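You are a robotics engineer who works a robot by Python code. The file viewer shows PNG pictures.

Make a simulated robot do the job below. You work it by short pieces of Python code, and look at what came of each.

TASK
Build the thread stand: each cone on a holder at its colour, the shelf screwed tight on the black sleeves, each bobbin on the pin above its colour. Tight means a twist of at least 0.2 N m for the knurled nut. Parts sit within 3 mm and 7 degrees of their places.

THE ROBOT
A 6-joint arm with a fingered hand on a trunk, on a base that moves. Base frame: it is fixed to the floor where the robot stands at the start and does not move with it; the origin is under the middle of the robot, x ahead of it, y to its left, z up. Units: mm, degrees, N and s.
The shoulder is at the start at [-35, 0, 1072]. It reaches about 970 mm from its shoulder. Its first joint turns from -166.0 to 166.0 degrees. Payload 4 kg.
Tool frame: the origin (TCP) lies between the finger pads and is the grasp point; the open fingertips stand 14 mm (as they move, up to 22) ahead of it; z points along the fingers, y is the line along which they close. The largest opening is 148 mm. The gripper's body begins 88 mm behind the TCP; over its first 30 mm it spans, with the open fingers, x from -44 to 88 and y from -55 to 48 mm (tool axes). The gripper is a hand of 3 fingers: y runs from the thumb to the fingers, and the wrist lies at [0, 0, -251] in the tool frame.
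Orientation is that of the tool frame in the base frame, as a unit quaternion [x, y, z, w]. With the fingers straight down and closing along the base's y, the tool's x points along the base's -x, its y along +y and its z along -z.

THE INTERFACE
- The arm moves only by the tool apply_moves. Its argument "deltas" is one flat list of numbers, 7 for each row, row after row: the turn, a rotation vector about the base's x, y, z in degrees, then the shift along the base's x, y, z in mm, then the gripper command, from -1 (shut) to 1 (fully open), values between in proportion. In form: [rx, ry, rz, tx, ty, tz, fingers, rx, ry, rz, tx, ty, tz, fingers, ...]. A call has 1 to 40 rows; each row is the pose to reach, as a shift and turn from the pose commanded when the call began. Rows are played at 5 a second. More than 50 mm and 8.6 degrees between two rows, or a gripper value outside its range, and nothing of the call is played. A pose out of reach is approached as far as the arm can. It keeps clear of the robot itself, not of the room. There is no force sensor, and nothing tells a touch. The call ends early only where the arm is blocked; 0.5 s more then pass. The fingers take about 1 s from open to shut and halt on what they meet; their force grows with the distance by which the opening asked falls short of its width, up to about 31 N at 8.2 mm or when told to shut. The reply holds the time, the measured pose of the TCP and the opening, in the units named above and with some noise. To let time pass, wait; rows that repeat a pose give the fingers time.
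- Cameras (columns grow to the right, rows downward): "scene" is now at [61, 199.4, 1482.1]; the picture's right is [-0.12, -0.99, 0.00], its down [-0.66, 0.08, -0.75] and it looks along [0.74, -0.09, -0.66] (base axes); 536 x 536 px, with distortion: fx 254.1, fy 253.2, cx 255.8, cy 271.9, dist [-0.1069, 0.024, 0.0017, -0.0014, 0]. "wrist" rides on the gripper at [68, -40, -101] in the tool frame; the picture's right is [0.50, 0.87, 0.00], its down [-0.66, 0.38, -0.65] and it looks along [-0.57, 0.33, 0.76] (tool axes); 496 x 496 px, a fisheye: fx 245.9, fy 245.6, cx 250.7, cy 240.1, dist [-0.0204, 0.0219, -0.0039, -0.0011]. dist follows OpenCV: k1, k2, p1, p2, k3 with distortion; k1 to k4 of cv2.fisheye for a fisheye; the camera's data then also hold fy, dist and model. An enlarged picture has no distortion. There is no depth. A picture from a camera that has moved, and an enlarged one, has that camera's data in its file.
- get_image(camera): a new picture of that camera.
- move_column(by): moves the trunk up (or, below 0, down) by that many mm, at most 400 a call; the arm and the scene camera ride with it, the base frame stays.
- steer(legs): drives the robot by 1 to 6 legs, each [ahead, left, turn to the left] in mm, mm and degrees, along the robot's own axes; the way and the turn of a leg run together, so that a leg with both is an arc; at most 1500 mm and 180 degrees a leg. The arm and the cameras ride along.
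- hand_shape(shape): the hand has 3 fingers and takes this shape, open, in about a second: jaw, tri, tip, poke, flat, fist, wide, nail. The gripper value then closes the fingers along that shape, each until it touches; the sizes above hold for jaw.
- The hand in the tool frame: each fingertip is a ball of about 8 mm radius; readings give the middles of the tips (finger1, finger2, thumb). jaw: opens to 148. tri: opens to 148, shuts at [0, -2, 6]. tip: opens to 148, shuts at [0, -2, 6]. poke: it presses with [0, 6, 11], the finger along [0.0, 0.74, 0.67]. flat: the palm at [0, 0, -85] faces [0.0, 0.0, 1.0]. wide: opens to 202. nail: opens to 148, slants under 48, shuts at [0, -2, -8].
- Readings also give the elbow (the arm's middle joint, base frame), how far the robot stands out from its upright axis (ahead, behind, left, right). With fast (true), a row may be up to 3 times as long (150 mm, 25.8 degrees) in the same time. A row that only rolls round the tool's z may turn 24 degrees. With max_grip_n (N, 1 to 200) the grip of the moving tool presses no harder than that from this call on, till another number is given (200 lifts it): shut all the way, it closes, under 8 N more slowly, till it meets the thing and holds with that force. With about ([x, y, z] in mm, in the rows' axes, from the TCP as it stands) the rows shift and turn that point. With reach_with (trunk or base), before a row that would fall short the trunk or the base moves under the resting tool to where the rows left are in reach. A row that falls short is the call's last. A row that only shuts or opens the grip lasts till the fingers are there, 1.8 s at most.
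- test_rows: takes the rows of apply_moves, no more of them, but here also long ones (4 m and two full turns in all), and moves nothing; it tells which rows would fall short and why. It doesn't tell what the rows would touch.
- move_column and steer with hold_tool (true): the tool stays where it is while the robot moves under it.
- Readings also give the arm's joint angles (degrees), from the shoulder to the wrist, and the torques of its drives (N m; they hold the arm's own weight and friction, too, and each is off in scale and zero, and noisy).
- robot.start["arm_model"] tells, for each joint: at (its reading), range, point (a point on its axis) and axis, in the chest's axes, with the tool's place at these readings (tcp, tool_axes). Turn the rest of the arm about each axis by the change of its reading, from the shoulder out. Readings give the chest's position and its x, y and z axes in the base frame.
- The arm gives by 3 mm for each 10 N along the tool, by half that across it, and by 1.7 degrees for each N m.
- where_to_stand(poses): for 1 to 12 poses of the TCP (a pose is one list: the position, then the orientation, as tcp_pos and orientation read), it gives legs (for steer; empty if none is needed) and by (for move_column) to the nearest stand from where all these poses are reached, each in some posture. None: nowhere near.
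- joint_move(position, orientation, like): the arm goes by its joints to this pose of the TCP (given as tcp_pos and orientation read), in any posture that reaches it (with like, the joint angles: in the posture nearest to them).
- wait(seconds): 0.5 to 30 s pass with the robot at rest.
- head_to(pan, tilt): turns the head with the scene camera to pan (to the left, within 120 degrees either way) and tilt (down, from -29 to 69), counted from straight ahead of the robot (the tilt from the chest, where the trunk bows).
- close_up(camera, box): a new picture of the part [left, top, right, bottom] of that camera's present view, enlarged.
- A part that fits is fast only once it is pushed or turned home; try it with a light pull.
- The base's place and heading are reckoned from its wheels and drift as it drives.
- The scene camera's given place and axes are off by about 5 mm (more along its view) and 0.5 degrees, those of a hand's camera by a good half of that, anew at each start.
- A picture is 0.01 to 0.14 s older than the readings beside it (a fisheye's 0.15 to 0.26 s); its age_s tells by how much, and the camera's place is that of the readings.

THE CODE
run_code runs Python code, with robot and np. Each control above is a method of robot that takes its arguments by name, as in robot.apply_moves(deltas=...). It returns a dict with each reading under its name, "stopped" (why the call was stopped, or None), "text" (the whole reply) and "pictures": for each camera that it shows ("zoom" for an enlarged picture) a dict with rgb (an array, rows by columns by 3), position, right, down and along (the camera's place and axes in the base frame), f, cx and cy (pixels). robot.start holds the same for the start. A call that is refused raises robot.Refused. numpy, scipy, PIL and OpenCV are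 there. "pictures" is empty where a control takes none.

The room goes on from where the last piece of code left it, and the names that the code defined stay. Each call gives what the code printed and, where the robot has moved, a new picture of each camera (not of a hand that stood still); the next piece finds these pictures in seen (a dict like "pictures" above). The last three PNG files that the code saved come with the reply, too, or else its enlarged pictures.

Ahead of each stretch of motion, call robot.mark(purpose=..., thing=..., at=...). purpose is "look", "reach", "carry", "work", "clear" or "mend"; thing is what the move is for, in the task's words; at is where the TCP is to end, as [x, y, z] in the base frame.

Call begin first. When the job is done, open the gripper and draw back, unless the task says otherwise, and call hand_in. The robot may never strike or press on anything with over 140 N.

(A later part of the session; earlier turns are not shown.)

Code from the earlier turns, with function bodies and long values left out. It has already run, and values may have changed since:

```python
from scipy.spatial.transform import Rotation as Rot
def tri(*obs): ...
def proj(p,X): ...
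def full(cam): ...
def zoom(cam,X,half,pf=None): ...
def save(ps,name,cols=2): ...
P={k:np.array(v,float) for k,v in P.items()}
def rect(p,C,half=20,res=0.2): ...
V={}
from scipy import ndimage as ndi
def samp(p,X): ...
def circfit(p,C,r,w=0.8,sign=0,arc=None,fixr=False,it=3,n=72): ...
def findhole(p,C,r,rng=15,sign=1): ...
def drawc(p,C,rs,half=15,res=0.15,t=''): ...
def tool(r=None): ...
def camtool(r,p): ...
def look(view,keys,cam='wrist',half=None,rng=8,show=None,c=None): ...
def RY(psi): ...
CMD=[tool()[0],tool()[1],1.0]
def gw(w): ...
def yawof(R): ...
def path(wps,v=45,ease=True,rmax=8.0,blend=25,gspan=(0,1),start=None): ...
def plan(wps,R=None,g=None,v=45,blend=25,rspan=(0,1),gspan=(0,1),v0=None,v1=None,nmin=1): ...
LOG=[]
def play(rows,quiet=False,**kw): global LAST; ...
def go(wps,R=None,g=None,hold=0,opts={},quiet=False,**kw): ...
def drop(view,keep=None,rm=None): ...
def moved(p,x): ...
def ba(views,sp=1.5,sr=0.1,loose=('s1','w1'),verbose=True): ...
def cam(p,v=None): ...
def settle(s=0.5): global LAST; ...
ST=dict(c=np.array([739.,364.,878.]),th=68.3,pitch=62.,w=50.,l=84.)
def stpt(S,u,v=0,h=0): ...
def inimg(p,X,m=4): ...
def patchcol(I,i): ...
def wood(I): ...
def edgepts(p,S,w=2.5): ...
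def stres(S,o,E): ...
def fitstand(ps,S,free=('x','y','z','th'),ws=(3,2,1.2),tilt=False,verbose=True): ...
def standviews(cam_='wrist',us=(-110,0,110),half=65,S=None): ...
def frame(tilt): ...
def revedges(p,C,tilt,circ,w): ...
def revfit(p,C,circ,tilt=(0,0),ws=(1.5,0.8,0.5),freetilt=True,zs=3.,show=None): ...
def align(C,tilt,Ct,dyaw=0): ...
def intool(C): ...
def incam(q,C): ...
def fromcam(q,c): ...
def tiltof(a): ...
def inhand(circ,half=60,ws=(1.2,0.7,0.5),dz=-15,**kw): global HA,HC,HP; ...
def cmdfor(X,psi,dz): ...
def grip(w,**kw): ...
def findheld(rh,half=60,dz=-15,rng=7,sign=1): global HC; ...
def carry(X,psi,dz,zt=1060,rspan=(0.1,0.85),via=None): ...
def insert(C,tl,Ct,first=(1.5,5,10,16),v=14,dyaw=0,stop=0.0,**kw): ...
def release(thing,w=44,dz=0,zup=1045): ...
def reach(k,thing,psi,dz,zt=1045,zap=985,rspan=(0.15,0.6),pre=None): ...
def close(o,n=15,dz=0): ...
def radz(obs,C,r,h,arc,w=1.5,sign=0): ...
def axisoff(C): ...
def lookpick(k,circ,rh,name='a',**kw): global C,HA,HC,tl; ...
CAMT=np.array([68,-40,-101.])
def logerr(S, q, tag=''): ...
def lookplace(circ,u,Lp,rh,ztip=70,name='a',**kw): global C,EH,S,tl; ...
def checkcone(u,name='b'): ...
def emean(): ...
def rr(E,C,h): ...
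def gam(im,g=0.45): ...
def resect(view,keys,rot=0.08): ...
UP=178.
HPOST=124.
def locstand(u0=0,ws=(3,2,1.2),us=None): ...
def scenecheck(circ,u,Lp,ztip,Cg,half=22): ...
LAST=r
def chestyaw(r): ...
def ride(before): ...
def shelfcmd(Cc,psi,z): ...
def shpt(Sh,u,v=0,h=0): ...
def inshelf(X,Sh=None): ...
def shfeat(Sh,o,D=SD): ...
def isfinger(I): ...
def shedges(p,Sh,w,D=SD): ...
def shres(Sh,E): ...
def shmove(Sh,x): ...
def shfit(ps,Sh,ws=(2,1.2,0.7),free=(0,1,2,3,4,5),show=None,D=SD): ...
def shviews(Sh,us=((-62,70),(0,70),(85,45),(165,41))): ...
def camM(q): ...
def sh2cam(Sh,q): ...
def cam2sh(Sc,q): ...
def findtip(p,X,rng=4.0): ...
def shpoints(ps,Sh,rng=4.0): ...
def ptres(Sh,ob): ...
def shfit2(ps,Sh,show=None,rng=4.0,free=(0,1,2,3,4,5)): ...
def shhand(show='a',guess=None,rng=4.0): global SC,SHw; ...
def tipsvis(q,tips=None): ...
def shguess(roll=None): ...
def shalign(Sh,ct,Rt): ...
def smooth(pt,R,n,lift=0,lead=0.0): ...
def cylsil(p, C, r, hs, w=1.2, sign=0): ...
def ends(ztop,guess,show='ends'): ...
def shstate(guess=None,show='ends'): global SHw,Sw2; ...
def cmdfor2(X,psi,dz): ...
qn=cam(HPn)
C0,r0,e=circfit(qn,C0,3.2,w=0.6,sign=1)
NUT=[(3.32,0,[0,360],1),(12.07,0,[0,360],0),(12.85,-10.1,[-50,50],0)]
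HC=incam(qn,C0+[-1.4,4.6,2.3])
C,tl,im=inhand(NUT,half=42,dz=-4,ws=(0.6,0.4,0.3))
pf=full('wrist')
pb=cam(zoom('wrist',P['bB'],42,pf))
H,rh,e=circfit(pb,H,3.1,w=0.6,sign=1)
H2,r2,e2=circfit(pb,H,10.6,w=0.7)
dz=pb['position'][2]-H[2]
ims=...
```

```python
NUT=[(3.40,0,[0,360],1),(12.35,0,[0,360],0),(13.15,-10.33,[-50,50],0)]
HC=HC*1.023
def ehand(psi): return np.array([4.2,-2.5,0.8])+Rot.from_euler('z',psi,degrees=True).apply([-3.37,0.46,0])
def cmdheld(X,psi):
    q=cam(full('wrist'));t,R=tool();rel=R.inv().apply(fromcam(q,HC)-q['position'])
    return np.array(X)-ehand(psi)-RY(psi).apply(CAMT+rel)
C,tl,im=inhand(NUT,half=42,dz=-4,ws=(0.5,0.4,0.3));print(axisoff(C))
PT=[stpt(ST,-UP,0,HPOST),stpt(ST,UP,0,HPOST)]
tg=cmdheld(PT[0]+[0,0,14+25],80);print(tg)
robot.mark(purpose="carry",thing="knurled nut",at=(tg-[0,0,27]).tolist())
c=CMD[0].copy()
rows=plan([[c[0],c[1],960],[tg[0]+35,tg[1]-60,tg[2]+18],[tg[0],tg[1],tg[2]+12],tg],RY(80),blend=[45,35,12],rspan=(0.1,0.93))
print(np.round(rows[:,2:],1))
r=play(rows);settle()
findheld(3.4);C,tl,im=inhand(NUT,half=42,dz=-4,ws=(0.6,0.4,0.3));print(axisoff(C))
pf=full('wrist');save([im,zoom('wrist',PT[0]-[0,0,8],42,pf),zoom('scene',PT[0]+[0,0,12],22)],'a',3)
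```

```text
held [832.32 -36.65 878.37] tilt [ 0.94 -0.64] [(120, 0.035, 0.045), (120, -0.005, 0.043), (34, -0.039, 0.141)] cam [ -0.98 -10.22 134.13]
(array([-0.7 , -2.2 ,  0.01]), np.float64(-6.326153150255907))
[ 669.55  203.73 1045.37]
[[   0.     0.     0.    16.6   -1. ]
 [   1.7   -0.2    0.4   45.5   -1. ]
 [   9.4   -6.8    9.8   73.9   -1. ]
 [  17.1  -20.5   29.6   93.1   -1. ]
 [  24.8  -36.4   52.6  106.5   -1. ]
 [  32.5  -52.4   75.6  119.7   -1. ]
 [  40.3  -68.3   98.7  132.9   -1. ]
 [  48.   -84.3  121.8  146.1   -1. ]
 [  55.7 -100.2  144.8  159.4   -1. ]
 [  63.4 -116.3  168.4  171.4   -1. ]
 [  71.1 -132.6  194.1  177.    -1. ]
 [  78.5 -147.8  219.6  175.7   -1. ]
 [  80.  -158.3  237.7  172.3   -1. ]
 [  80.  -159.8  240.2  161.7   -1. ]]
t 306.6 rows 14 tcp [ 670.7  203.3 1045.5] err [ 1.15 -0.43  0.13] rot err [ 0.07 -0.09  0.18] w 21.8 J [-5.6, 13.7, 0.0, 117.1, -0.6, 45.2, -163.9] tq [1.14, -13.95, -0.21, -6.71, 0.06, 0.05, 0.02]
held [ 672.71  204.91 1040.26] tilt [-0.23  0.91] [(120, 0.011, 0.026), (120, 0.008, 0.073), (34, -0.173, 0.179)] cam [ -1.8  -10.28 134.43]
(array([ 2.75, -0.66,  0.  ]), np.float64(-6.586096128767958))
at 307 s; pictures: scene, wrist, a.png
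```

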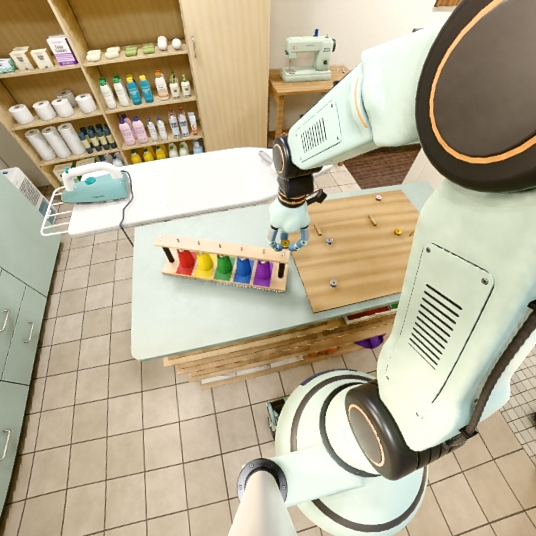

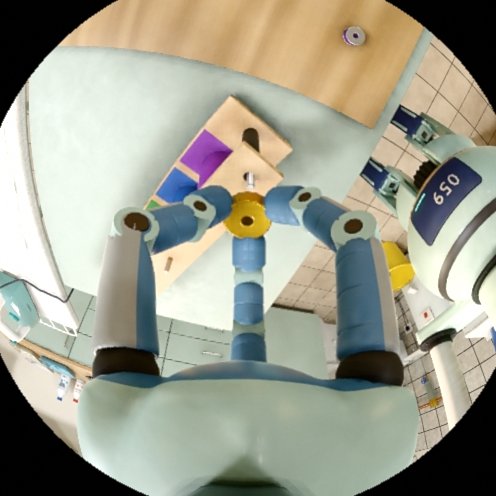

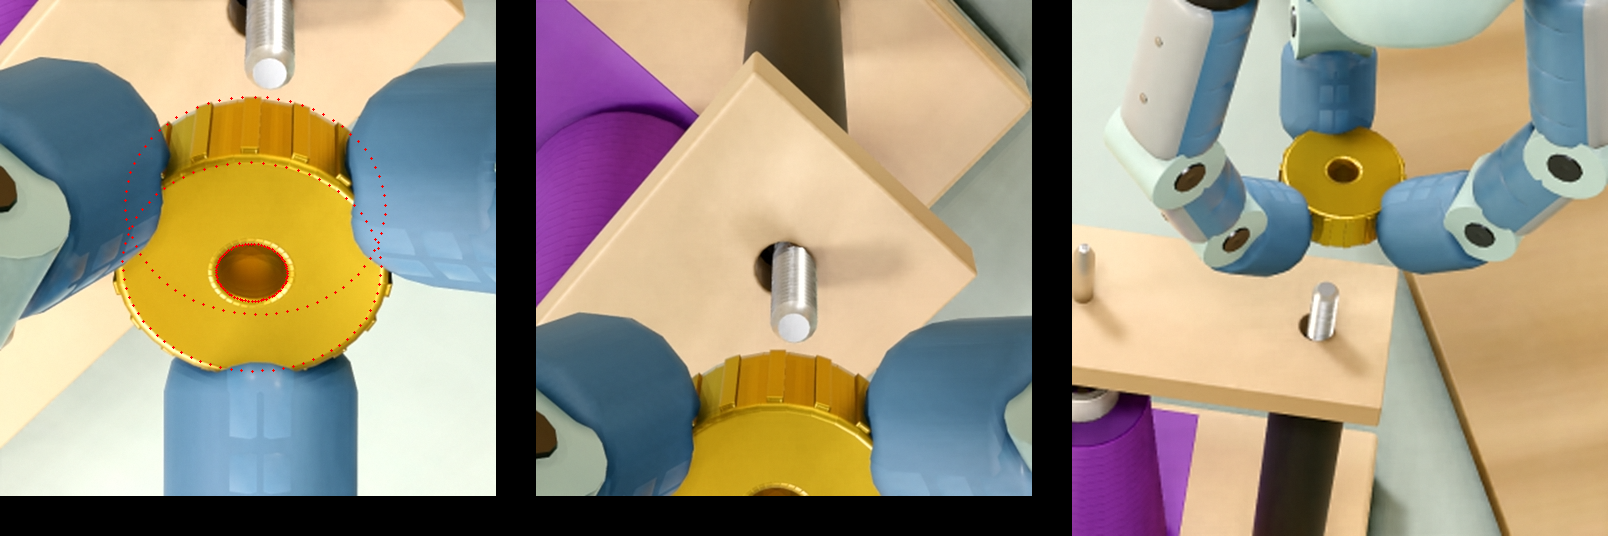

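```python
def tipfit(p,X,r=2.05,rng=7):
    res=0.1;im=rect(p,X,rng+3,res).astype(np.float32);w=im[...,2]-0.8*np.abs(im[...,0]-im[...,2])
    return w
pfw=full('wrist');pfs=full('scene')
pw=cam(zoom('wrist',PT[0]+[0,5,-4],30,pfw));psn=cam(zoom('scene',PT[0]+[0,0,20],20,pfs),'s4')
Sn,_=locstand(-124,ws=(6,4,2.5,1.2),us=[-124,-62]) if False else (None,None)
G=dict(ST);G['c']=ST['c']+[-2.5,4.5,0]
pz=[cam(zoom('wrist',stpt(G,u,-33),42,pfw)) for u in (-124,-62)]
G=fitstand(pz,G,ws=(2,1.5,1.2),free=('x','y'));G=fitstand(pz,G,ws=(1.2,0.8),free=('x','y','z'))
Tw=stpt(G,-UP,0,HPOST);print('tip by stand',Tw)
T1,r1,e1=circfit(pw,Tw,2.05,w=0.9,sign=-1);print('tip seen',T1,r1,e1)
T2,r2,e2=circfit(psn,PT[0],2.05,w=0.9);print('tip scene',T2,r2,e2)
N2,_=findhole(psn,C-(G['c']-ST['c']),3.4,5);N2,r3,e3=circfit(psn,N2,3.4,w=0.6,sign=1);print('nut scene',N2,r3,e3,'nut wrist',C-(G['c']-ST['c']))
a,ea=tri((pw,proj(pw,T1)),(psn,proj(psn,T2)));b,eb=tri((pw,proj(pw,C)),(psn,proj(psn,N2)));print('tri tip',a,ea,'tri nut',b,eb,'diff',b-a,'wrist only',C-T1)
ims=[drawc(pw,T1,[r1],half=10,res=0.04),drawc(psn,T2,[r2],half=10,res=0.04),drawc(psn,N2,[r3,12.35],half=16,res=0.064),zoom('wrist',T1-[0,0,8],14,pfw)['rgb']]
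save(ims,'a')
d=(pw['position']-T1)*[1,1,0];d/=np.linalg.norm(d);hs=np.arange(-2,-15,-0.05)
I=np.mean([samp(pw,(T1+3*Rot.from_euler('z',k,degrees=True).apply(d)+hs[:,None]*[0,0,1.])[None])[0].mean(1) for k in (-20,-10,0,10,20)],0);I=I-ndi.gaussian_filter1d(I,30)
ps_=np.arange(0.5,3,0.02);amp=[abs((I*np.exp(2j*np.pi*hs/p_)).mean()) for p_ in ps_];print('pitch',ps_[np.argmax(amp)],max(amp))
```

```text
stand [737.43 370.3  876.4 ] th 68.35 pitch 62.00 w 52.00 l 90.00 n 117 med 0.060
stand [737.23 369.7  877.58] th 68.35 pitch 62.00 w 52.00 l 90.00 n 115 med 0.037
tip by stand [ 671.56  204.26 1001.58]
tip seen [ 671.35  204.32 1001.58] 1.9737301256862527 0.013428493369507577
tip scene [ 673.7   199.87 1000.4 ] 1.9659038671484022 0.09297037797407559
nut scene [ 676.39  199.15 1039.08] 3.292833854356963 0.05279797355188731 nut wrist [ 675.08  200.8  1039.08]
tri tip [ 671.38  201.77 1004.94] [0.96 0.96] tri nut [ 673.19  201.24 1044.4 ] [0.83 0.83] diff [ 1.81 -0.53 39.47] wrist only [ 1.36  0.59 38.68]
pitch 1.0000000000000004 1.1441923908576932
at 307 s; pictures: a.png
```

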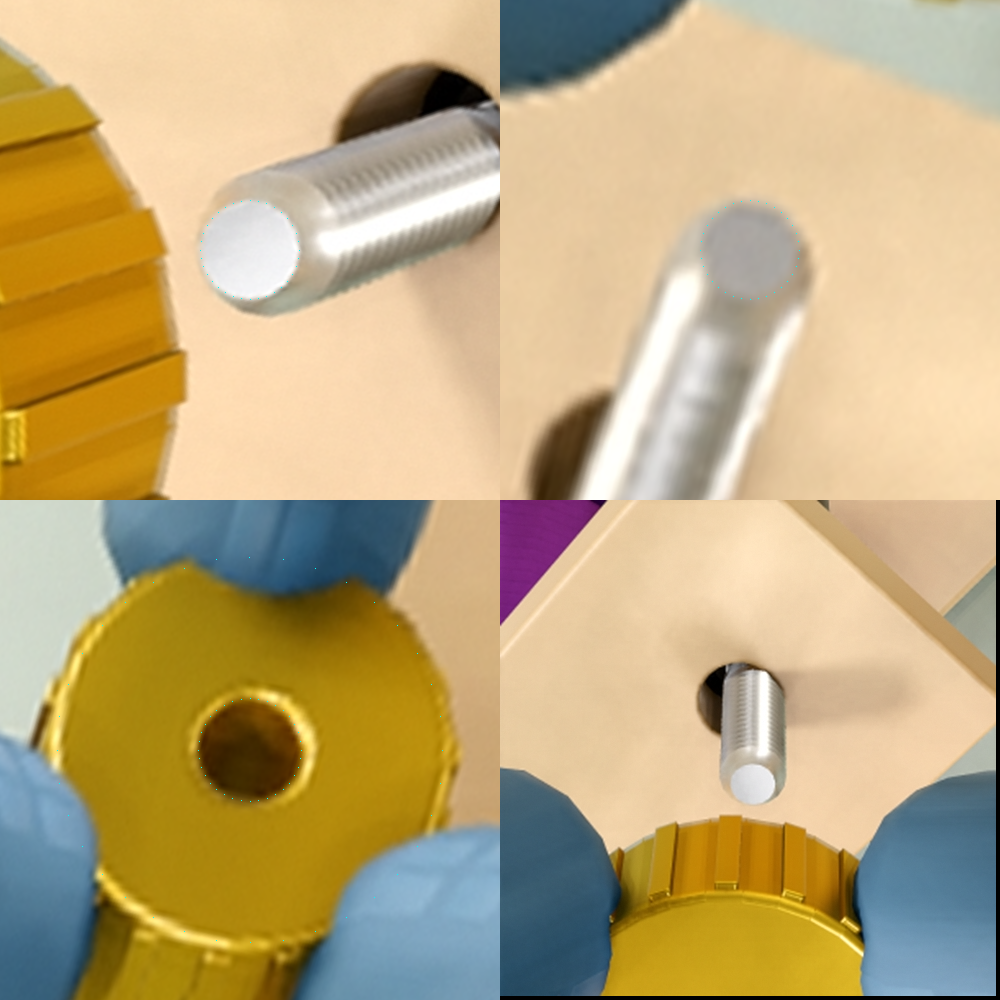

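```python
def shifted(p,d): p=dict(p);p['position']=p['position']+d;return p
pw2=shifted(pw,PT[0]-T1);ps2=shifted(psn,PT[0]-T2)
b,eb=tri((pw2,proj(pw,C)),(ps2,proj(psn,N2)));print('nut - tip',b-PT[0],eb,'depth ratio',np.linalg.norm(b-pw2['position'])/np.linalg.norm(C-pw['position']))
dN=0.6*(b-PT[0])+0.4*(C-T1);print(dN,tl)
TIPREF=dict(G=G,T1=T1)
r=insert(C,tl*0.7,C-dN+[0,0,14-3.2],first=(4,12,20,24),v=3)
C,tl,im=inhand(NUT,half=42,dz=-4,ws=(0.6,0.4,0.3));print(axisoff(C),LAST['joint torques'],LAST['fingertips'])
pfw=full('wrist');pz=[cam(zoom('wrist',stpt(G,u,-33),42,pfw)) for u in (-124,-62)]
G2=fitstand(pz,G,ws=(2,1.5,1.2),free=('x','y'));G2=fitstand(pz,G2,ws=(1.2,0.8),free=('x','y','z'));print('nut - tip',C-(T1+G2['c']-G['c']))
save([im,zoom('scene',PT[0],22)],'a')
```

```text
nut - tip [ 1.69 -0.33 40.  ] [0.02 0.02] depth ratio 0.9878076339328806
[ 1.56  0.04 39.47] [-0.23  0.91]
t 308.4 rows 5 tcp [ 669.5  203.5 1018.6] err [ 1.57 -0.18  1.93] rot err [-0.35  0.33  0.18] w 22.6 J [-5.7, 16.3, 0.0, 119.1, -0.8, 40.3, -163.6] tq [0.71, -14.89, -0.13, -6.01, -0.02, -0.28, 0.05]
held [ 673.03  205.35 1012.1 ] tilt [-0.98  0.9 ] [(120, 0.006, 0.021), (120, -0.005, 0.077), (34, -0.11, 0.11)] cam [ -1.99 -10.34 133.67]
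(array([ 3.14, -1.1 ,  0.02]), np.float64(-6.043193111038926)) [0.83, -14.8, -0.11, -6.38, -0.04, -0.24, 0.06] [[15.4, 8.1, 4.7], [-13.8, 7.1, 5.9], [0.2, -20.3, 4.7]]
stand [737.92 369.56 877.58] th 68.35 pitch 62.00 w 52.00 l 90.00 n 95 med 0.043
stand [738.13 370.17 876.45] th 68.35 pitch 62.00 w 52.00 l 90.00 n 98 med 0.031
nut - tip [ 0.79  0.57 11.65]
at 309 s; pictures: scene, wrist, a.png
```

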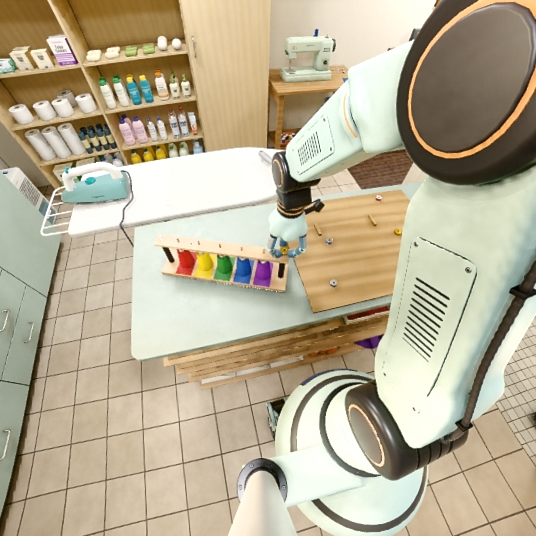

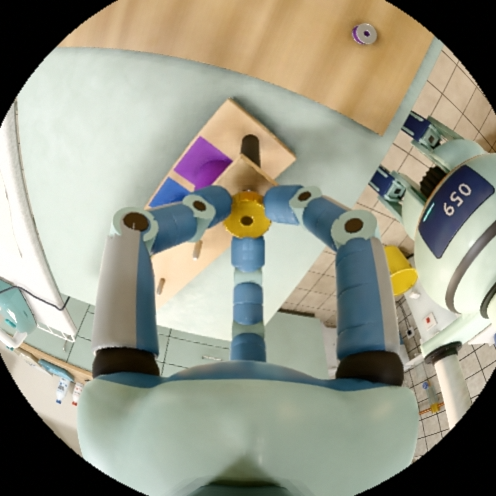

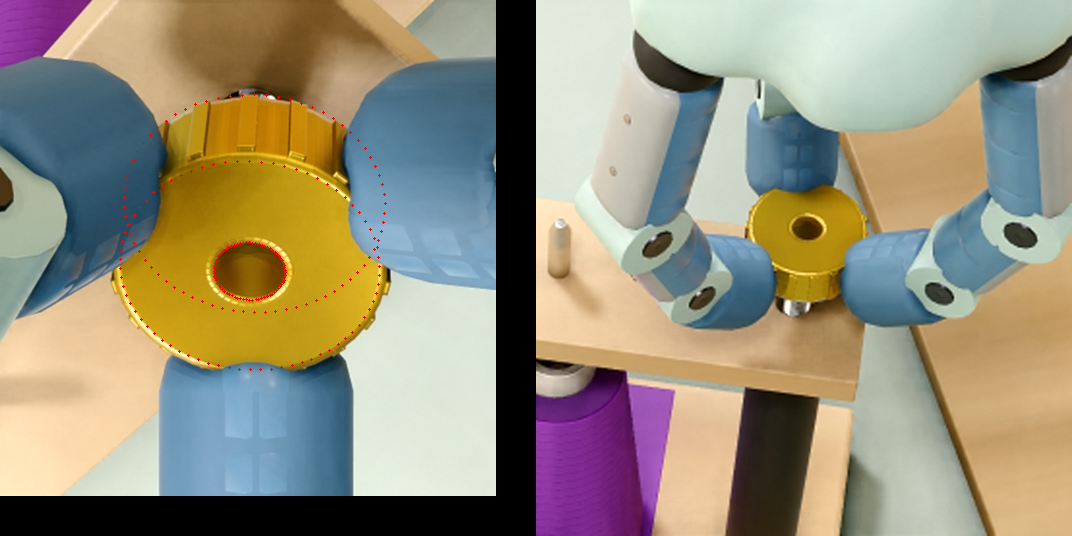

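```python
def turnabout(off,ang,n,dz0,dz1):
    rows=[];off=np.array([off[0],off[1],0.])
    for i in range(1,n+1):
        a=-ang*i/n;Rz=Rot.from_euler('z',a,degrees=True);d=off-Rz.apply(off)
        rows.append([0,0,a,d[0],d[1],-(dz0*min(1,i/3)+dz1*i/n),CMD[2]])
    return np.array(rows)
robot.mark(purpose="work",thing="knurled nut",at=(CMD[0]+[2.7,-1.4,-14]).tolist())
rows=turnabout([2.7,-1.4],322,38,0.8,0.9)
tr=robot.test_rows(deltas=[float(x) for x in rows.ravel()]);print(tr['text'][:600])
```

```text
every row is in reach
fingertips at the last pose, as now bent (base frame): [[668.0, 185.0, 1011.0], [656.0, 211.0, 1010.0], [686.0, 211.0, 1011.0]]
at 309 s; pictures: scene, wrist
```

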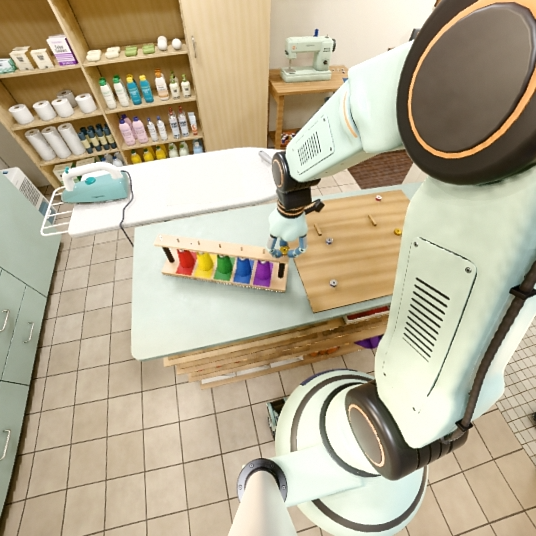

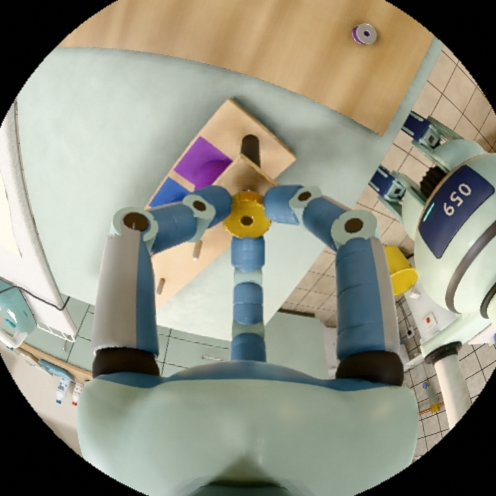

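```python
def contrv(R,hint):
    rv=R.as_rotvec(degrees=True);n=np.linalg.norm(rv)
    if n<1e-9: return rv
    alt=rv*(n-360)/n
    return rv if np.linalg.norm(rv-hint)<np.linalg.norm(alt-hint) else alt
fix=(RY(yawof(CMD[1]))*CMD[1].inv()).as_rotvec(degrees=True);print(fix,yawof(CMD[1]))
for i in range(len(rows)):
    R=Rot.from_euler('z',rows[i,2],degrees=True)*Rot.from_rotvec(fix*min(1,(i+1)/4),degrees=True);rows[i,:3]=contrv(R,rows[i,:3])
r=play(rows);settle()
def nutlook(k=0,name='a'):
    global C,tl
    findheld(3.4,rng=5);C,tl,im=inhand(NUT,half=42,dz=-4,ws=(0.6,0.4,0.3));print(axisoff(C),LAST['joint torques'],LAST['fingertips'])
    pfs=full('scene');p=cam(zoom('scene',PT[k]+[0,0,0],22,pfs),'s4');save([im,p],name);return p
p=nutlook()
```

```text
[-0.16  0.64  0.  ] 80.00140023245719
t 317.0 rows 38 tcp [ 669.3  201.8 1014.9] err [ 1.66  0.08 -0.07] rot err [-0.    0.   -0.01] w 22.6 J [-5.3, 16.6, 0.0, 119.0, -0.7, 40.4, 158.1] tq [0.86, -15.23, -0.14, -6.36, -0.26, -0.5, 0.05]
held [ 668.87  204.   1009.63] tilt [ 0.08 -0.07] [(120, -0.001, 0.025), (120, 0.004, 0.036), (34, -0.13, 0.153)] cam [ -2.12 -10.25 133.86]
(array([3.04, 1.25, 0.  ]), np.float64(-6.138608942370736)) [0.85, -14.84, -0.24, -6.31, -0.11, -0.22, 0.04] [[15.2, 7.8, 5.5], [-13.8, 7.1, 5.9], [0.1, -20.1, 4.6]]
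at 317 s; pictures: scene, wrist, a.png
```

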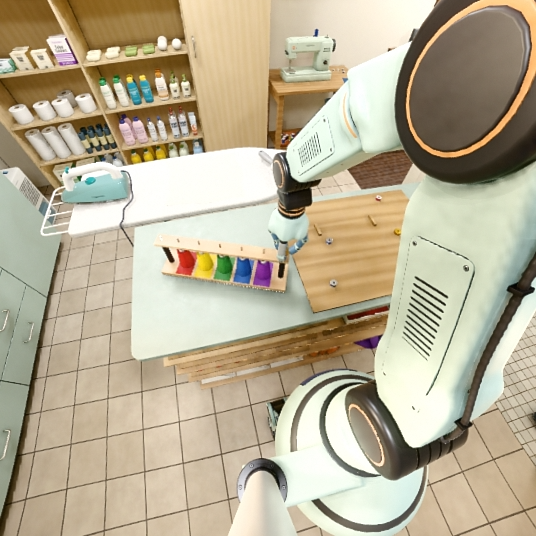

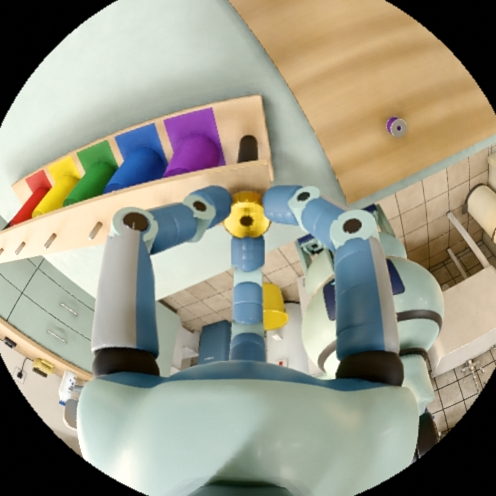

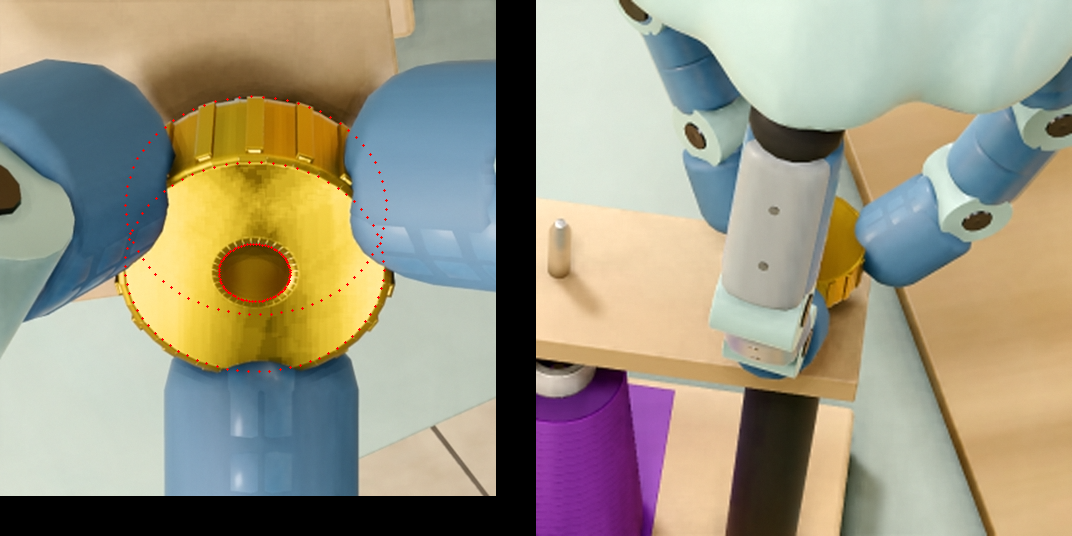

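```python
def nutdepth(k=0,us=None,verbose=True):
    # stand fitted in the same wrist view; first guess from the nut, which is on the post
    G=dict(ST);G['c']=ST['c']+np.array([*(C-PT[k])[:2],0.3]);pfw=full('wrist')
    pz=[cam(zoom('wrist',stpt(G,u,v),42,pfw)) for u in (us or ([-124,-62] if k==0 else [124,62])) for v in (-33,33) if inimg(pfw,stpt(G,u,v)[None],15)[0]]
    G=fitstand(pz,G,ws=(2,1.5,1.2),free=('x','y'),verbose=False);G=fitstand(pz,G,ws=(1.2,0.8),free=('x','y','z'),verbose=verbose)
    d=C-stpt(G,(-UP,UP)[k],0,HPOST);print('nut top - post tip',d);return d
nutdepth()
for r_,c_,R_ in LOG[-4:]: print(r_['time'],r_['tcp_pos'],c_,r_['joint torques'])
for i in range(3): print(full('wrist')['position'],robot.get_image(camera='scene')['joint torques'])
```

```text
stand [734.58 369.51 876.37] th 68.35 pitch 62.00 w 52.00 l 90.00 n 161 med 0.024
nut top - post tip [-0.04 -0.07  9.26]
303.0 [830.0, -37.3, 884.5] [829.31 -36.49 883.7 ] [1.22, -23.5, -0.13, -6.56, 0.01, -0.05, 0.02]
306.6 [670.7, 203.3, 1045.5] [ 669.55  203.73 1045.37] [1.14, -13.95, -0.21, -6.71, 0.06, 0.05, 0.02]
308.4 [669.5, 203.5, 1018.6] [ 667.93  203.68 1016.67] [0.71, -14.89, -0.13, -6.01, -0.02, -0.28, 0.05]
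317.0 [669.3, 201.8, 1014.9] [ 667.64  201.72 1014.97] [0.86, -15.23, -0.14, -6.36, -0.26, -0.5, 0.05]
Traceback (most recent call last):
  File "code133", line 10, in <module>
    for i in range(3): print(full('wrist')['position'],robot.get_image(camera='scene')['joint torques'])
                                                       ~~~~~~~~~~~~~~~~~~~~~~~~~~~~~~~^^^^^^^^^^^^^^^^^
KeyError: 'joint torques'
at 317 s; pictures: 1493_zoom.png, 1494_zoom.png, 1495_zoom.png
```

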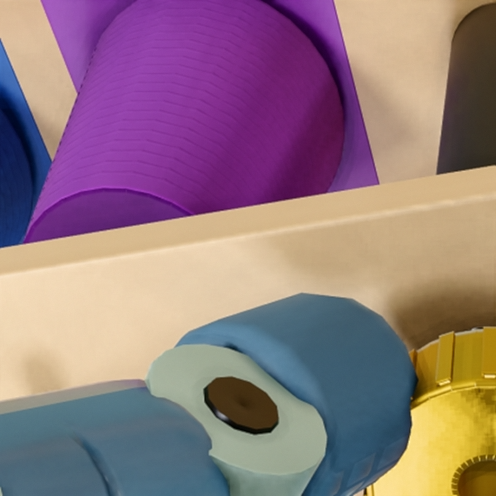

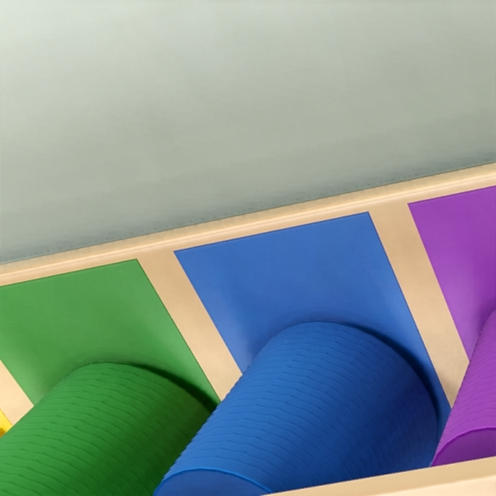

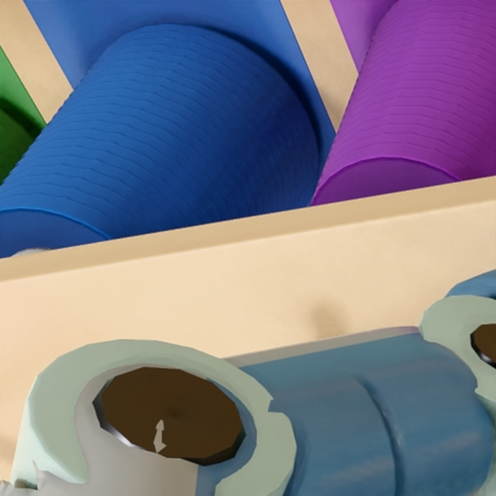

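```python
def tipoff():
    f=np.array(LAST['fingertips'])[:,:2];rr=np.linalg.norm(f,axis=1);U=np.array([[0.866,0.5],[-0.866,0.5],[0,-1]]);o=(2/3)*(rr@U)
    return tool()[1].apply([o[0],o[1],0])
o=0.5*(tipoff()+axisoff(C)[0]);o[2]=0;print(tipoff(),o)
def rollrows(ang,d,g,step=23.5,ease=True):
    n=int(np.ceil(abs(ang)/step));return [[0,0,ang*i/n,*(np.array(d)*i/n),g] for i in range(1,n+1)]
g=gw(38)
rows=[[0,0,0,0,0,0,g]]+[[0,0,6,o[0],o[1],0,g]]+[[0,0,6+x[2],o[0],o[1],0,g] for x in rollrows(318,[0,0,0],g)]
r=play(rows);settle()
p=nutlook();nutdepth()
```

```text
[2.66 0.4  0.  ] [2.85 0.83 0.  ]
t 321.9 rows 16 tcp [ 672.2  203.2 1016.5] err [1.71 0.66 1.53] rot err [-0.08  0.09  0.54] w 38.5 J [-5.4, 17.1, 0.0, 118.2, -0.7, 40.7, -166.3] tq [1.04, -14.11, -0.23, -6.31, -0.01, -0.01, 0.07]
held [ 672.86  200.53 1008.42] tilt [-2.6   2.92] [(120, 0.031, 0.109), (120, -0.012, 0.11), (34, 0.04, 0.082)] cam [  1.15 -12.94 133.4 ]
(array([ 1.11, -4.14,  0.01]), np.float64(-7.573899002348941)) [0.66, -14.69, -0.17, -5.92, 0.0, -0.06, 0.1] [[24.2, 12.7, 5.8], [-22.8, 14.1, 5.7], [-0.1, -27.0, 5.9]]
stand [738.53 365.97 876.7 ] th 68.35 pitch 62.00 w 52.00 l 90.00 n 0 med nan
nut top - post tip [0.   0.   7.72]
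at 322 s; pictures: scene, wrist, a.png
```

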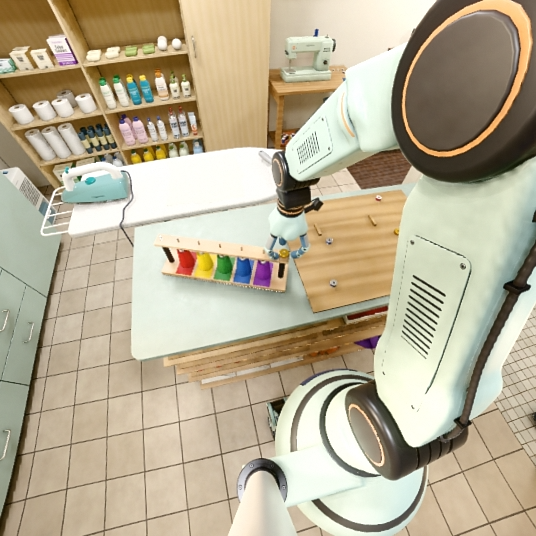

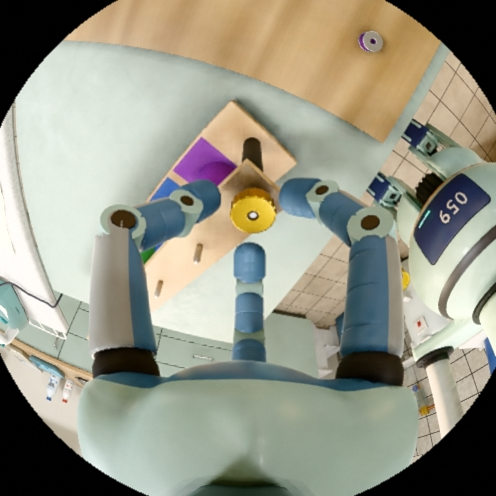

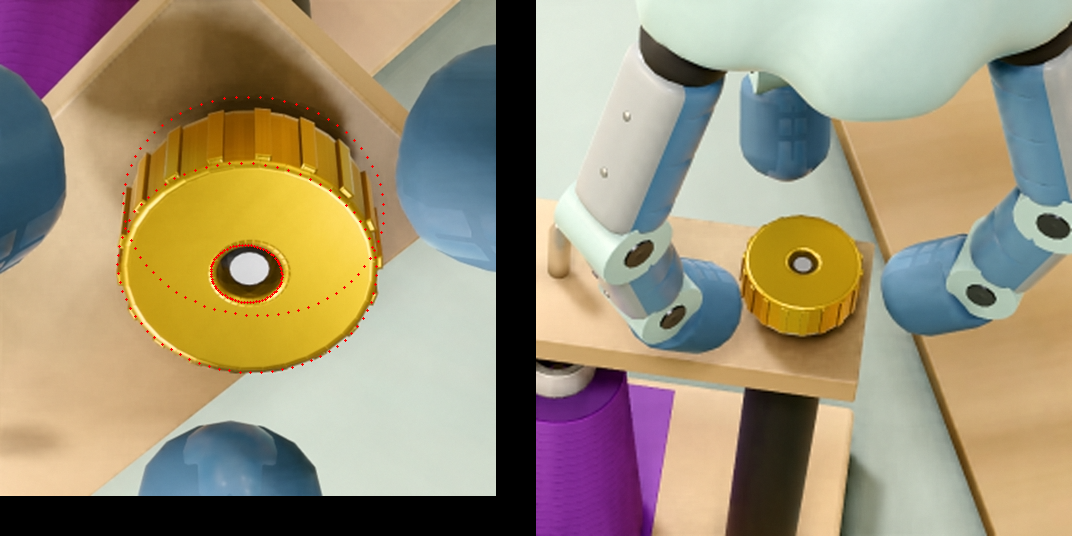

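```python
q=cam(full('wrist'));d=C-q['position'];HC=incam(q,q['position']+d*(1001.5-q['position'][2])/d[2]);HA=incam(q,q['position']+[0,0,1.])
C,tl,im=inhand(NUT,half=42,dz=-4,ws=(0.8,0.5,0.3));print(axisoff(C));nutdepth()
def tipin(k=0):
    # depth of the post's flat tip under the nut's top, from where it shows in the hole
    p=cam(HP);res=0.05;im=rect(p,C,4.5,res).astype(np.float32);m=(im[...,2]>0.8*im[...,0])&(im[...,2]>110)
    lb,n=ndi.label(m)
    if n==0: return None
    big=1+np.argmax(ndi.sum(m,lb,range(1,n+1)));i,j=ndi.center_of_mass(lb==big);N=im.shape[0]
    T=np.array([C[0]-(i-(N-1)/2)*res,C[1]-(j-(N-1)/2)*res,C[2]]);T,rt,e=circfit(p,T,2.0,w=0.5,sign=-1)
    v=p['position']-C;hz=v[:2]/np.linalg.norm(v[:2]);dep=((T-C)[:2]@hz)*v[2]/np.linalg.norm(v[:2])
    print('tip under nut top %.2f, side %.2f, r %.2f e %.2f'%(dep,np.cross(hz,(T-C)[:2]),rt,e));return dep
tipin();save([im,zoom('scene',PT[0],14)],'a')
```

```text
held [ 670.75  204.72 1001.7 ] tilt [-0.21 -0.2 ] [(120, -0.04, 0.047), (120, 0.032, 0.046), (34, -0.292, 0.292)] cam [  1.52 -13.81 141.55]
(array([-1.01,  0.07, -0.  ]), np.float64(-14.284626345412157))
stand [736.59 370.17 876.69] th 68.35 pitch 62.00 w 52.00 l 90.00 n 87 med 0.030
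nut top - post tip [-0.18 -0.01  1.01]
tip under nut top 0.85, side 0.01, r 1.99 e 0.01
at 322 s; pictures: a.png
```

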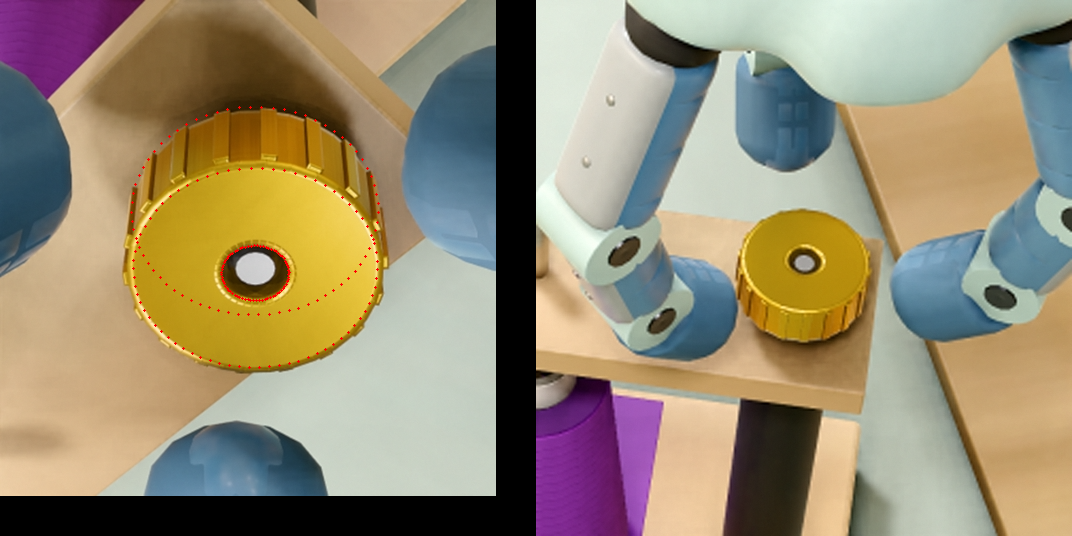

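```python
g=CMD[2]
r=play([[0,0,0,-0.8,-0.1,-4.5,g],[0,0,0,-1.2,-0.1,-8.0,g],[0,0,0,-1.2,-0.1,-8.0,-1]],max_grip_n=10);print(r['fingertips'])
def stroke(ang,press=0.6,step=23.5):
    rows=[[0,0,-6,0,0,-press,-1]]+[[0,0,-6+x[2],0,0,-press+x[5],-1] for x in rollrows(-(ang-6),[0,0,-(ang-6)/360],-1,step)]
    try: return play(rows)
    except robot.Refused as e:
        print('refused',e);rows=[[0,0,-6,0,0,-press-ang/720,-1]]+[[0,0,-6+x[2],0,0,-press-ang/720,-1] for x in rollrows(-(ang-6),[0,0,0],-1,step)]
        return play(rows)
r=stroke(330);settle()
q=cam(full('wrist'));HC=np.array([0.3,-9.3,134.5])
p=nutlook();tipin();nutdepth()
```

```text
t 324.2 rows 3 tcp [ 670.9  201.8 1008.7] err [ 1.61 -0.64  1.73] rot err [-0.16  0.01  0.29] w 18.5 J [-5.3, 17.6, 0.0, 119.1, -0.7, 39.3, -166.1] tq [0.51, -14.1, -0.14, -5.79, 0.12, -0.03, 0.07]
[[15.8, 8.8, 5.3], [-15.3, 8.9, 6.2], [-0.5, -17.6, 6.0]]
t 327.6 rows 15 tcp [ 669.8  201.2 1006. ] err [ 0.51 -1.24  0.53] rot err [ 0.19 -0.13  0.33] w 20.1 J [-5.2, 17.7, 0.0, 119.4, -0.3, 38.7, 163.5] tq [1.09, -12.64, -0.12, -5.06, 0.19, 0.21, 0.05]
held [ 669.17  203.58 1000.08] tilt [-0.07 -0.11] [(120, -0.002, 0.02), (120, 0.008, 0.05), (34, -0.215, 0.223)] cam [ -1.77  -9.09 135.4 ]
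(array([1.48, 1.8 , 0.01]), np.float64(-6.534404635827908)) [1.12, -13.54, -0.23, -4.54, 0.11, 0.1, 0.05] [[15.4, 8.0, 5.0], [-15.0, 8.2, 5.7], [-0.5, -17.6, 6.0]]
tip under nut top -0.02, side -0.00, r 2.01 e 0.01
stand [735.76 368.47 876.58] th 68.35 pitch 62.00 w 52.00 l 90.00 n 159 med 0.088
nut top - post tip [-0.92  0.55 -0.5 ]
at 328 s; pictures: scene, wrist, a.png
```

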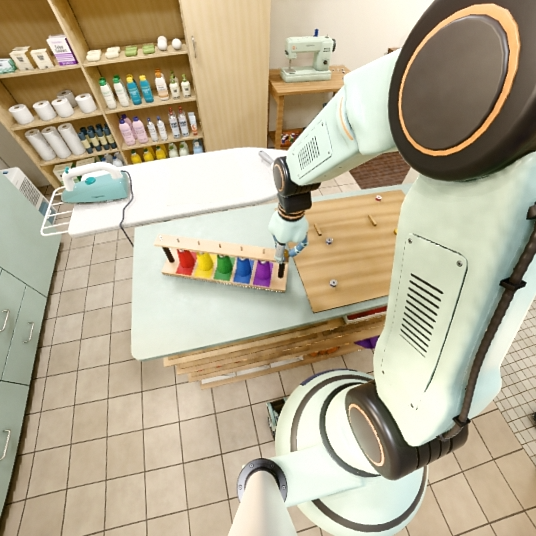

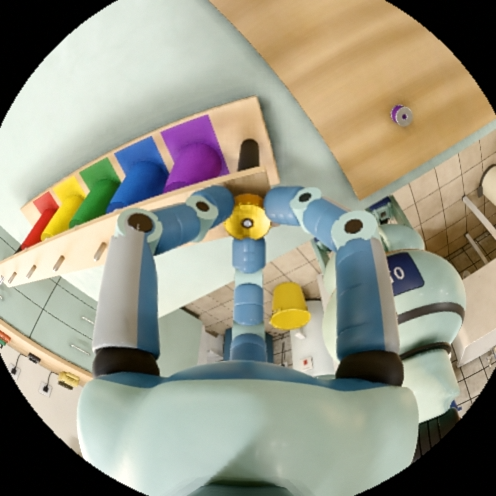

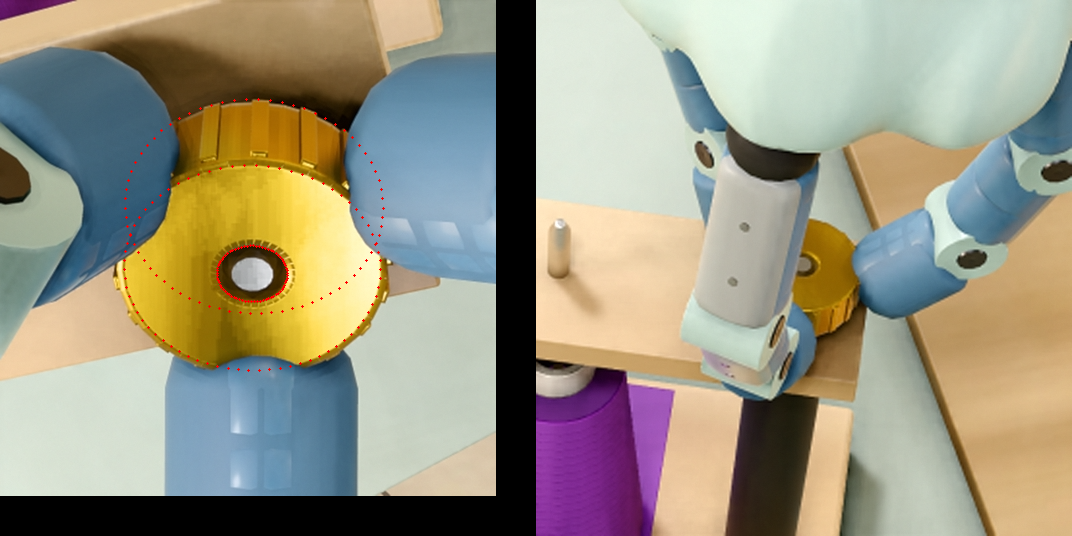

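```python
def cycle(back,fwd,up=0.5,d=(0,0),w=36,n=10,step=23.5):
    g=gw(w);rows=[[0,0,0,0,0,0,g]]+rollrows(back,[d[0],d[1],up],g)
    rows+=[[0,0,back,d[0],d[1],up,-1]]
    if fwd: rows+=[[0,0,back+x[2],d[0],d[1],up+x[5],-1] for x in rollrows(-fwd,[0,0,-fwd/360],-1,step)]
    r=play(rows,max_grip_n=n);settle();return r
r=cycle(329,329,up=0.7,d=(0.3,0.6))
p=nutlook();tipin();nutdepth()
```

```text
t 336.5 rows 30 tcp [ 669.7  203.3 1006. ] err [0.11 0.26 0.75] rot err [-0.13 -0.19  0.01] w 21.0 J [-5.5, 17.9, 0.0, 119.1, -0.7, 38.9, 164.4] tq [0.41, -14.6, -0.05, -4.51, 0.18, 0.57, 0.1]
held [668.75 204.28 998.38] tilt [0.49 0.48] [(120, 0.021, 0.028), (120, 0.009, 0.058), (34, -0.052, 0.098)] cam [  0.36  -9.42 136.92]
(array([-0.43,  0.6 , -0.  ]), np.float64(-7.910479384724535)) [0.1, -14.19, -0.14, -4.64, 0.27, 0.66, 0.09] [[16.5, 10.0, 4.7], [-15.3, 8.7, 5.2], [-0.5, -17.6, 6.0]]
tip under nut top -0.96, side 0.00, r 2.04 e 0.01
stand [735.39 368.97 876.87] th 68.35 pitch 62.00 w 52.00 l 90.00 n 156 med 0.015
nut top - post tip [-0.97  0.76 -2.48]
at 337 s; pictures: scene, wrist, a.png
```

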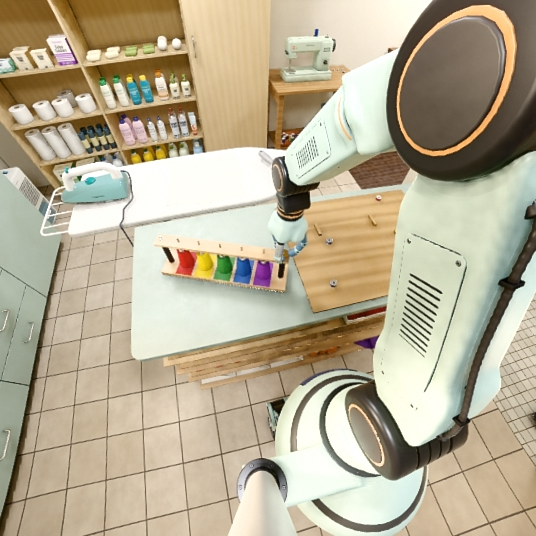

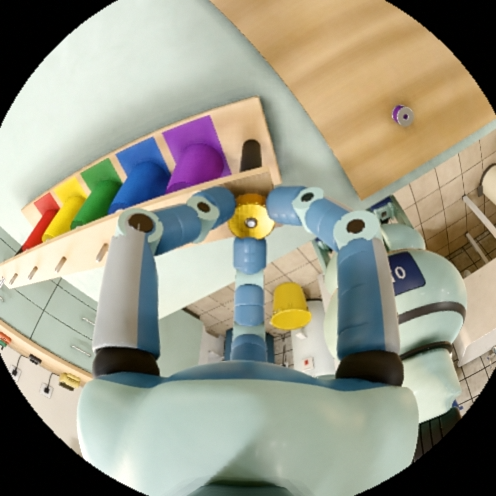

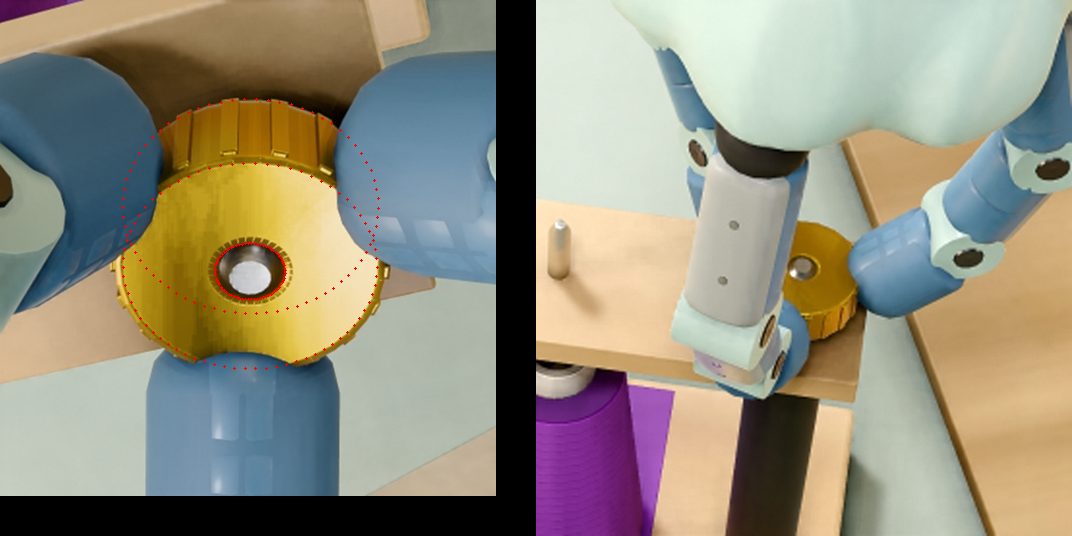

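```python
r=cycle(329,230,up=0.3,d=(-0.3,0.2),n=9)
p=nutlook();tipin()
```

```text
t 344.5 rows 26 tcp [ 669.7  202.8 1004.4] err [ 0.41 -0.44 -0.51] rot err [0.11 0.03 0.1 ] w 21.0 J [-5.2, 18.0, 0.0, 119.1, -0.3, 39.0, 64.6] tq [0.85, -14.24, -0.05, -5.33, 0.17, -0.24, 0.09]
held [669.55 200.63 998.94] tilt [-0.01  1.15] [(120, 0.007, 0.046), (120, 0.011, 0.044), (34, -0.219, 0.225)] cam [  0.12  -9.55 135.22]
(array([-0.17,  0.66,  0.  ]), np.float64(-6.706440020045466)) [0.47, -13.83, -0.22, -5.52, 0.1, -0.13, 0.04] [[16.7, 8.7, 5.6], [-15.3, 8.7, 5.2], [0.9, -16.4, 6.2]]
tip under nut top 0.85, side -0.46, r 2.33 e 0.14
at 345 s; pictures: scene, wrist, a.png
```

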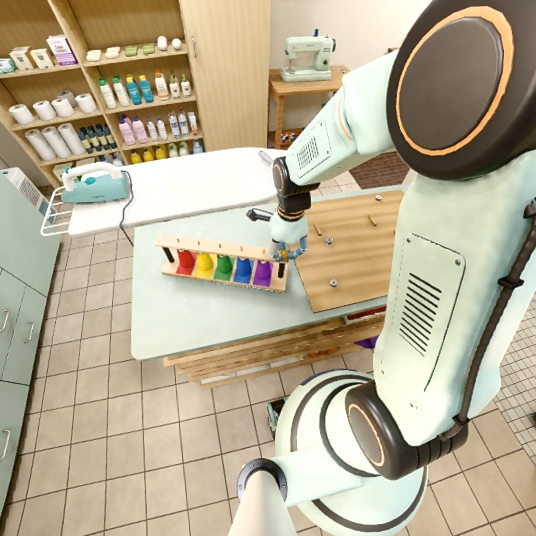

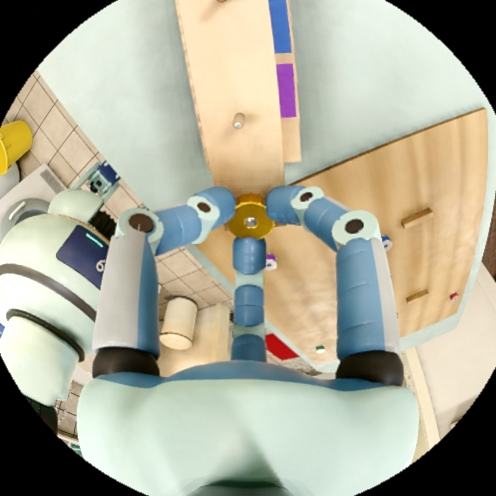

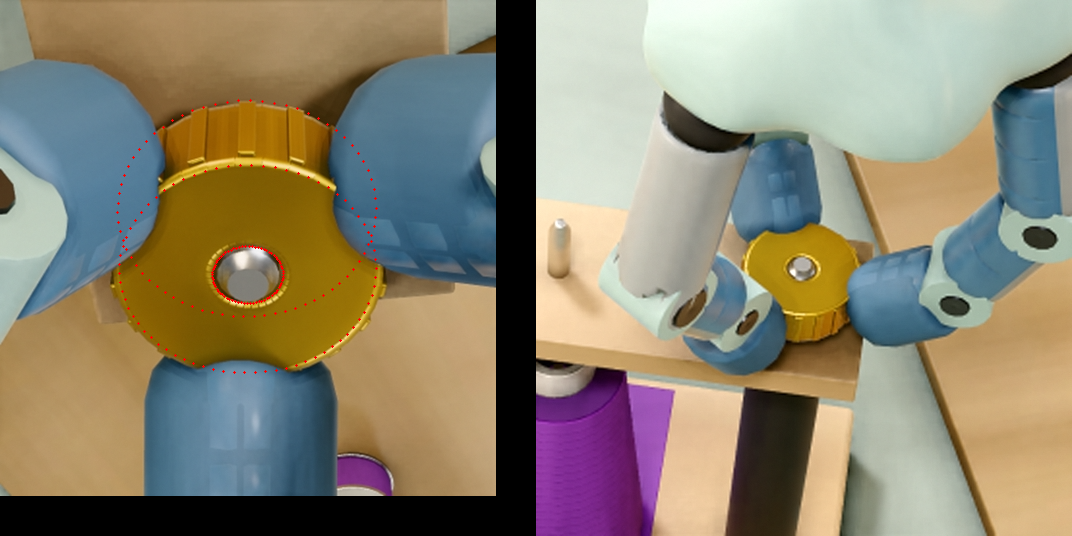

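```python
def feel(step=34,thr=0.11,j7max=167):
    while LAST['joint angles'][6]<j7max-5:
        a=min(step,j7max-LAST['joint angles'][6]);r=play(rollrows(-a,[0,0,-a/360],-1,18),quiet=True)
        tq=r['joint torques'][6]-0.065;print(r['time'],'J7',r['joint angles'][6],'torque %.2f'%tq,r['joint torques'],r['fingertips'])
        if abs(tq)>thr: return True
    return False
print(feel());settle()
p=nutlook()
```

```text
345.7 J7 98.7 torque -0.01 [-0.31, -15.05, -0.23, -5.89, 0.33, -0.36, 0.06] [[16.7, 8.7, 5.6], [-15.3, 8.7, 5.2], [0.9, -16.4, 6.2]]
346.6 J7 132.5 torque 0.04 [0.62, -15.5, -0.28, -6.22, -0.02, 0.13, 0.1] [[16.7, 8.7, 5.6], [-15.3, 8.7, 5.2], [0.9, -16.4, 6.2]]
347.5 J7 167.0 torque -0.01 [0.41, -15.03, -0.13, -5.44, 0.08, 0.4, 0.06] [[16.7, 8.7, 5.6], [-15.3, 8.7, 5.2], [0.3, -17.8, 5.8]]
False
held [669.35 204.52 998.55] tilt [ 0.43 -0.66] [(120, -0.002, 0.039), (120, -0.001, 0.042), (34, -0.225, 0.226)] cam [  0.1  -10.32 134.98]
(array([ 1.28, -0.44,  0.01]), np.float64(-7.036165282062742)) [0.55, -15.14, -0.08, -5.55, 0.17, 0.39, 0.04] [[16.7, 8.7, 5.6], [-15.3, 8.7, 5.2], [0.3, -17.8, 5.8]]
at 348 s; pictures: scene, wrist, a.png
```

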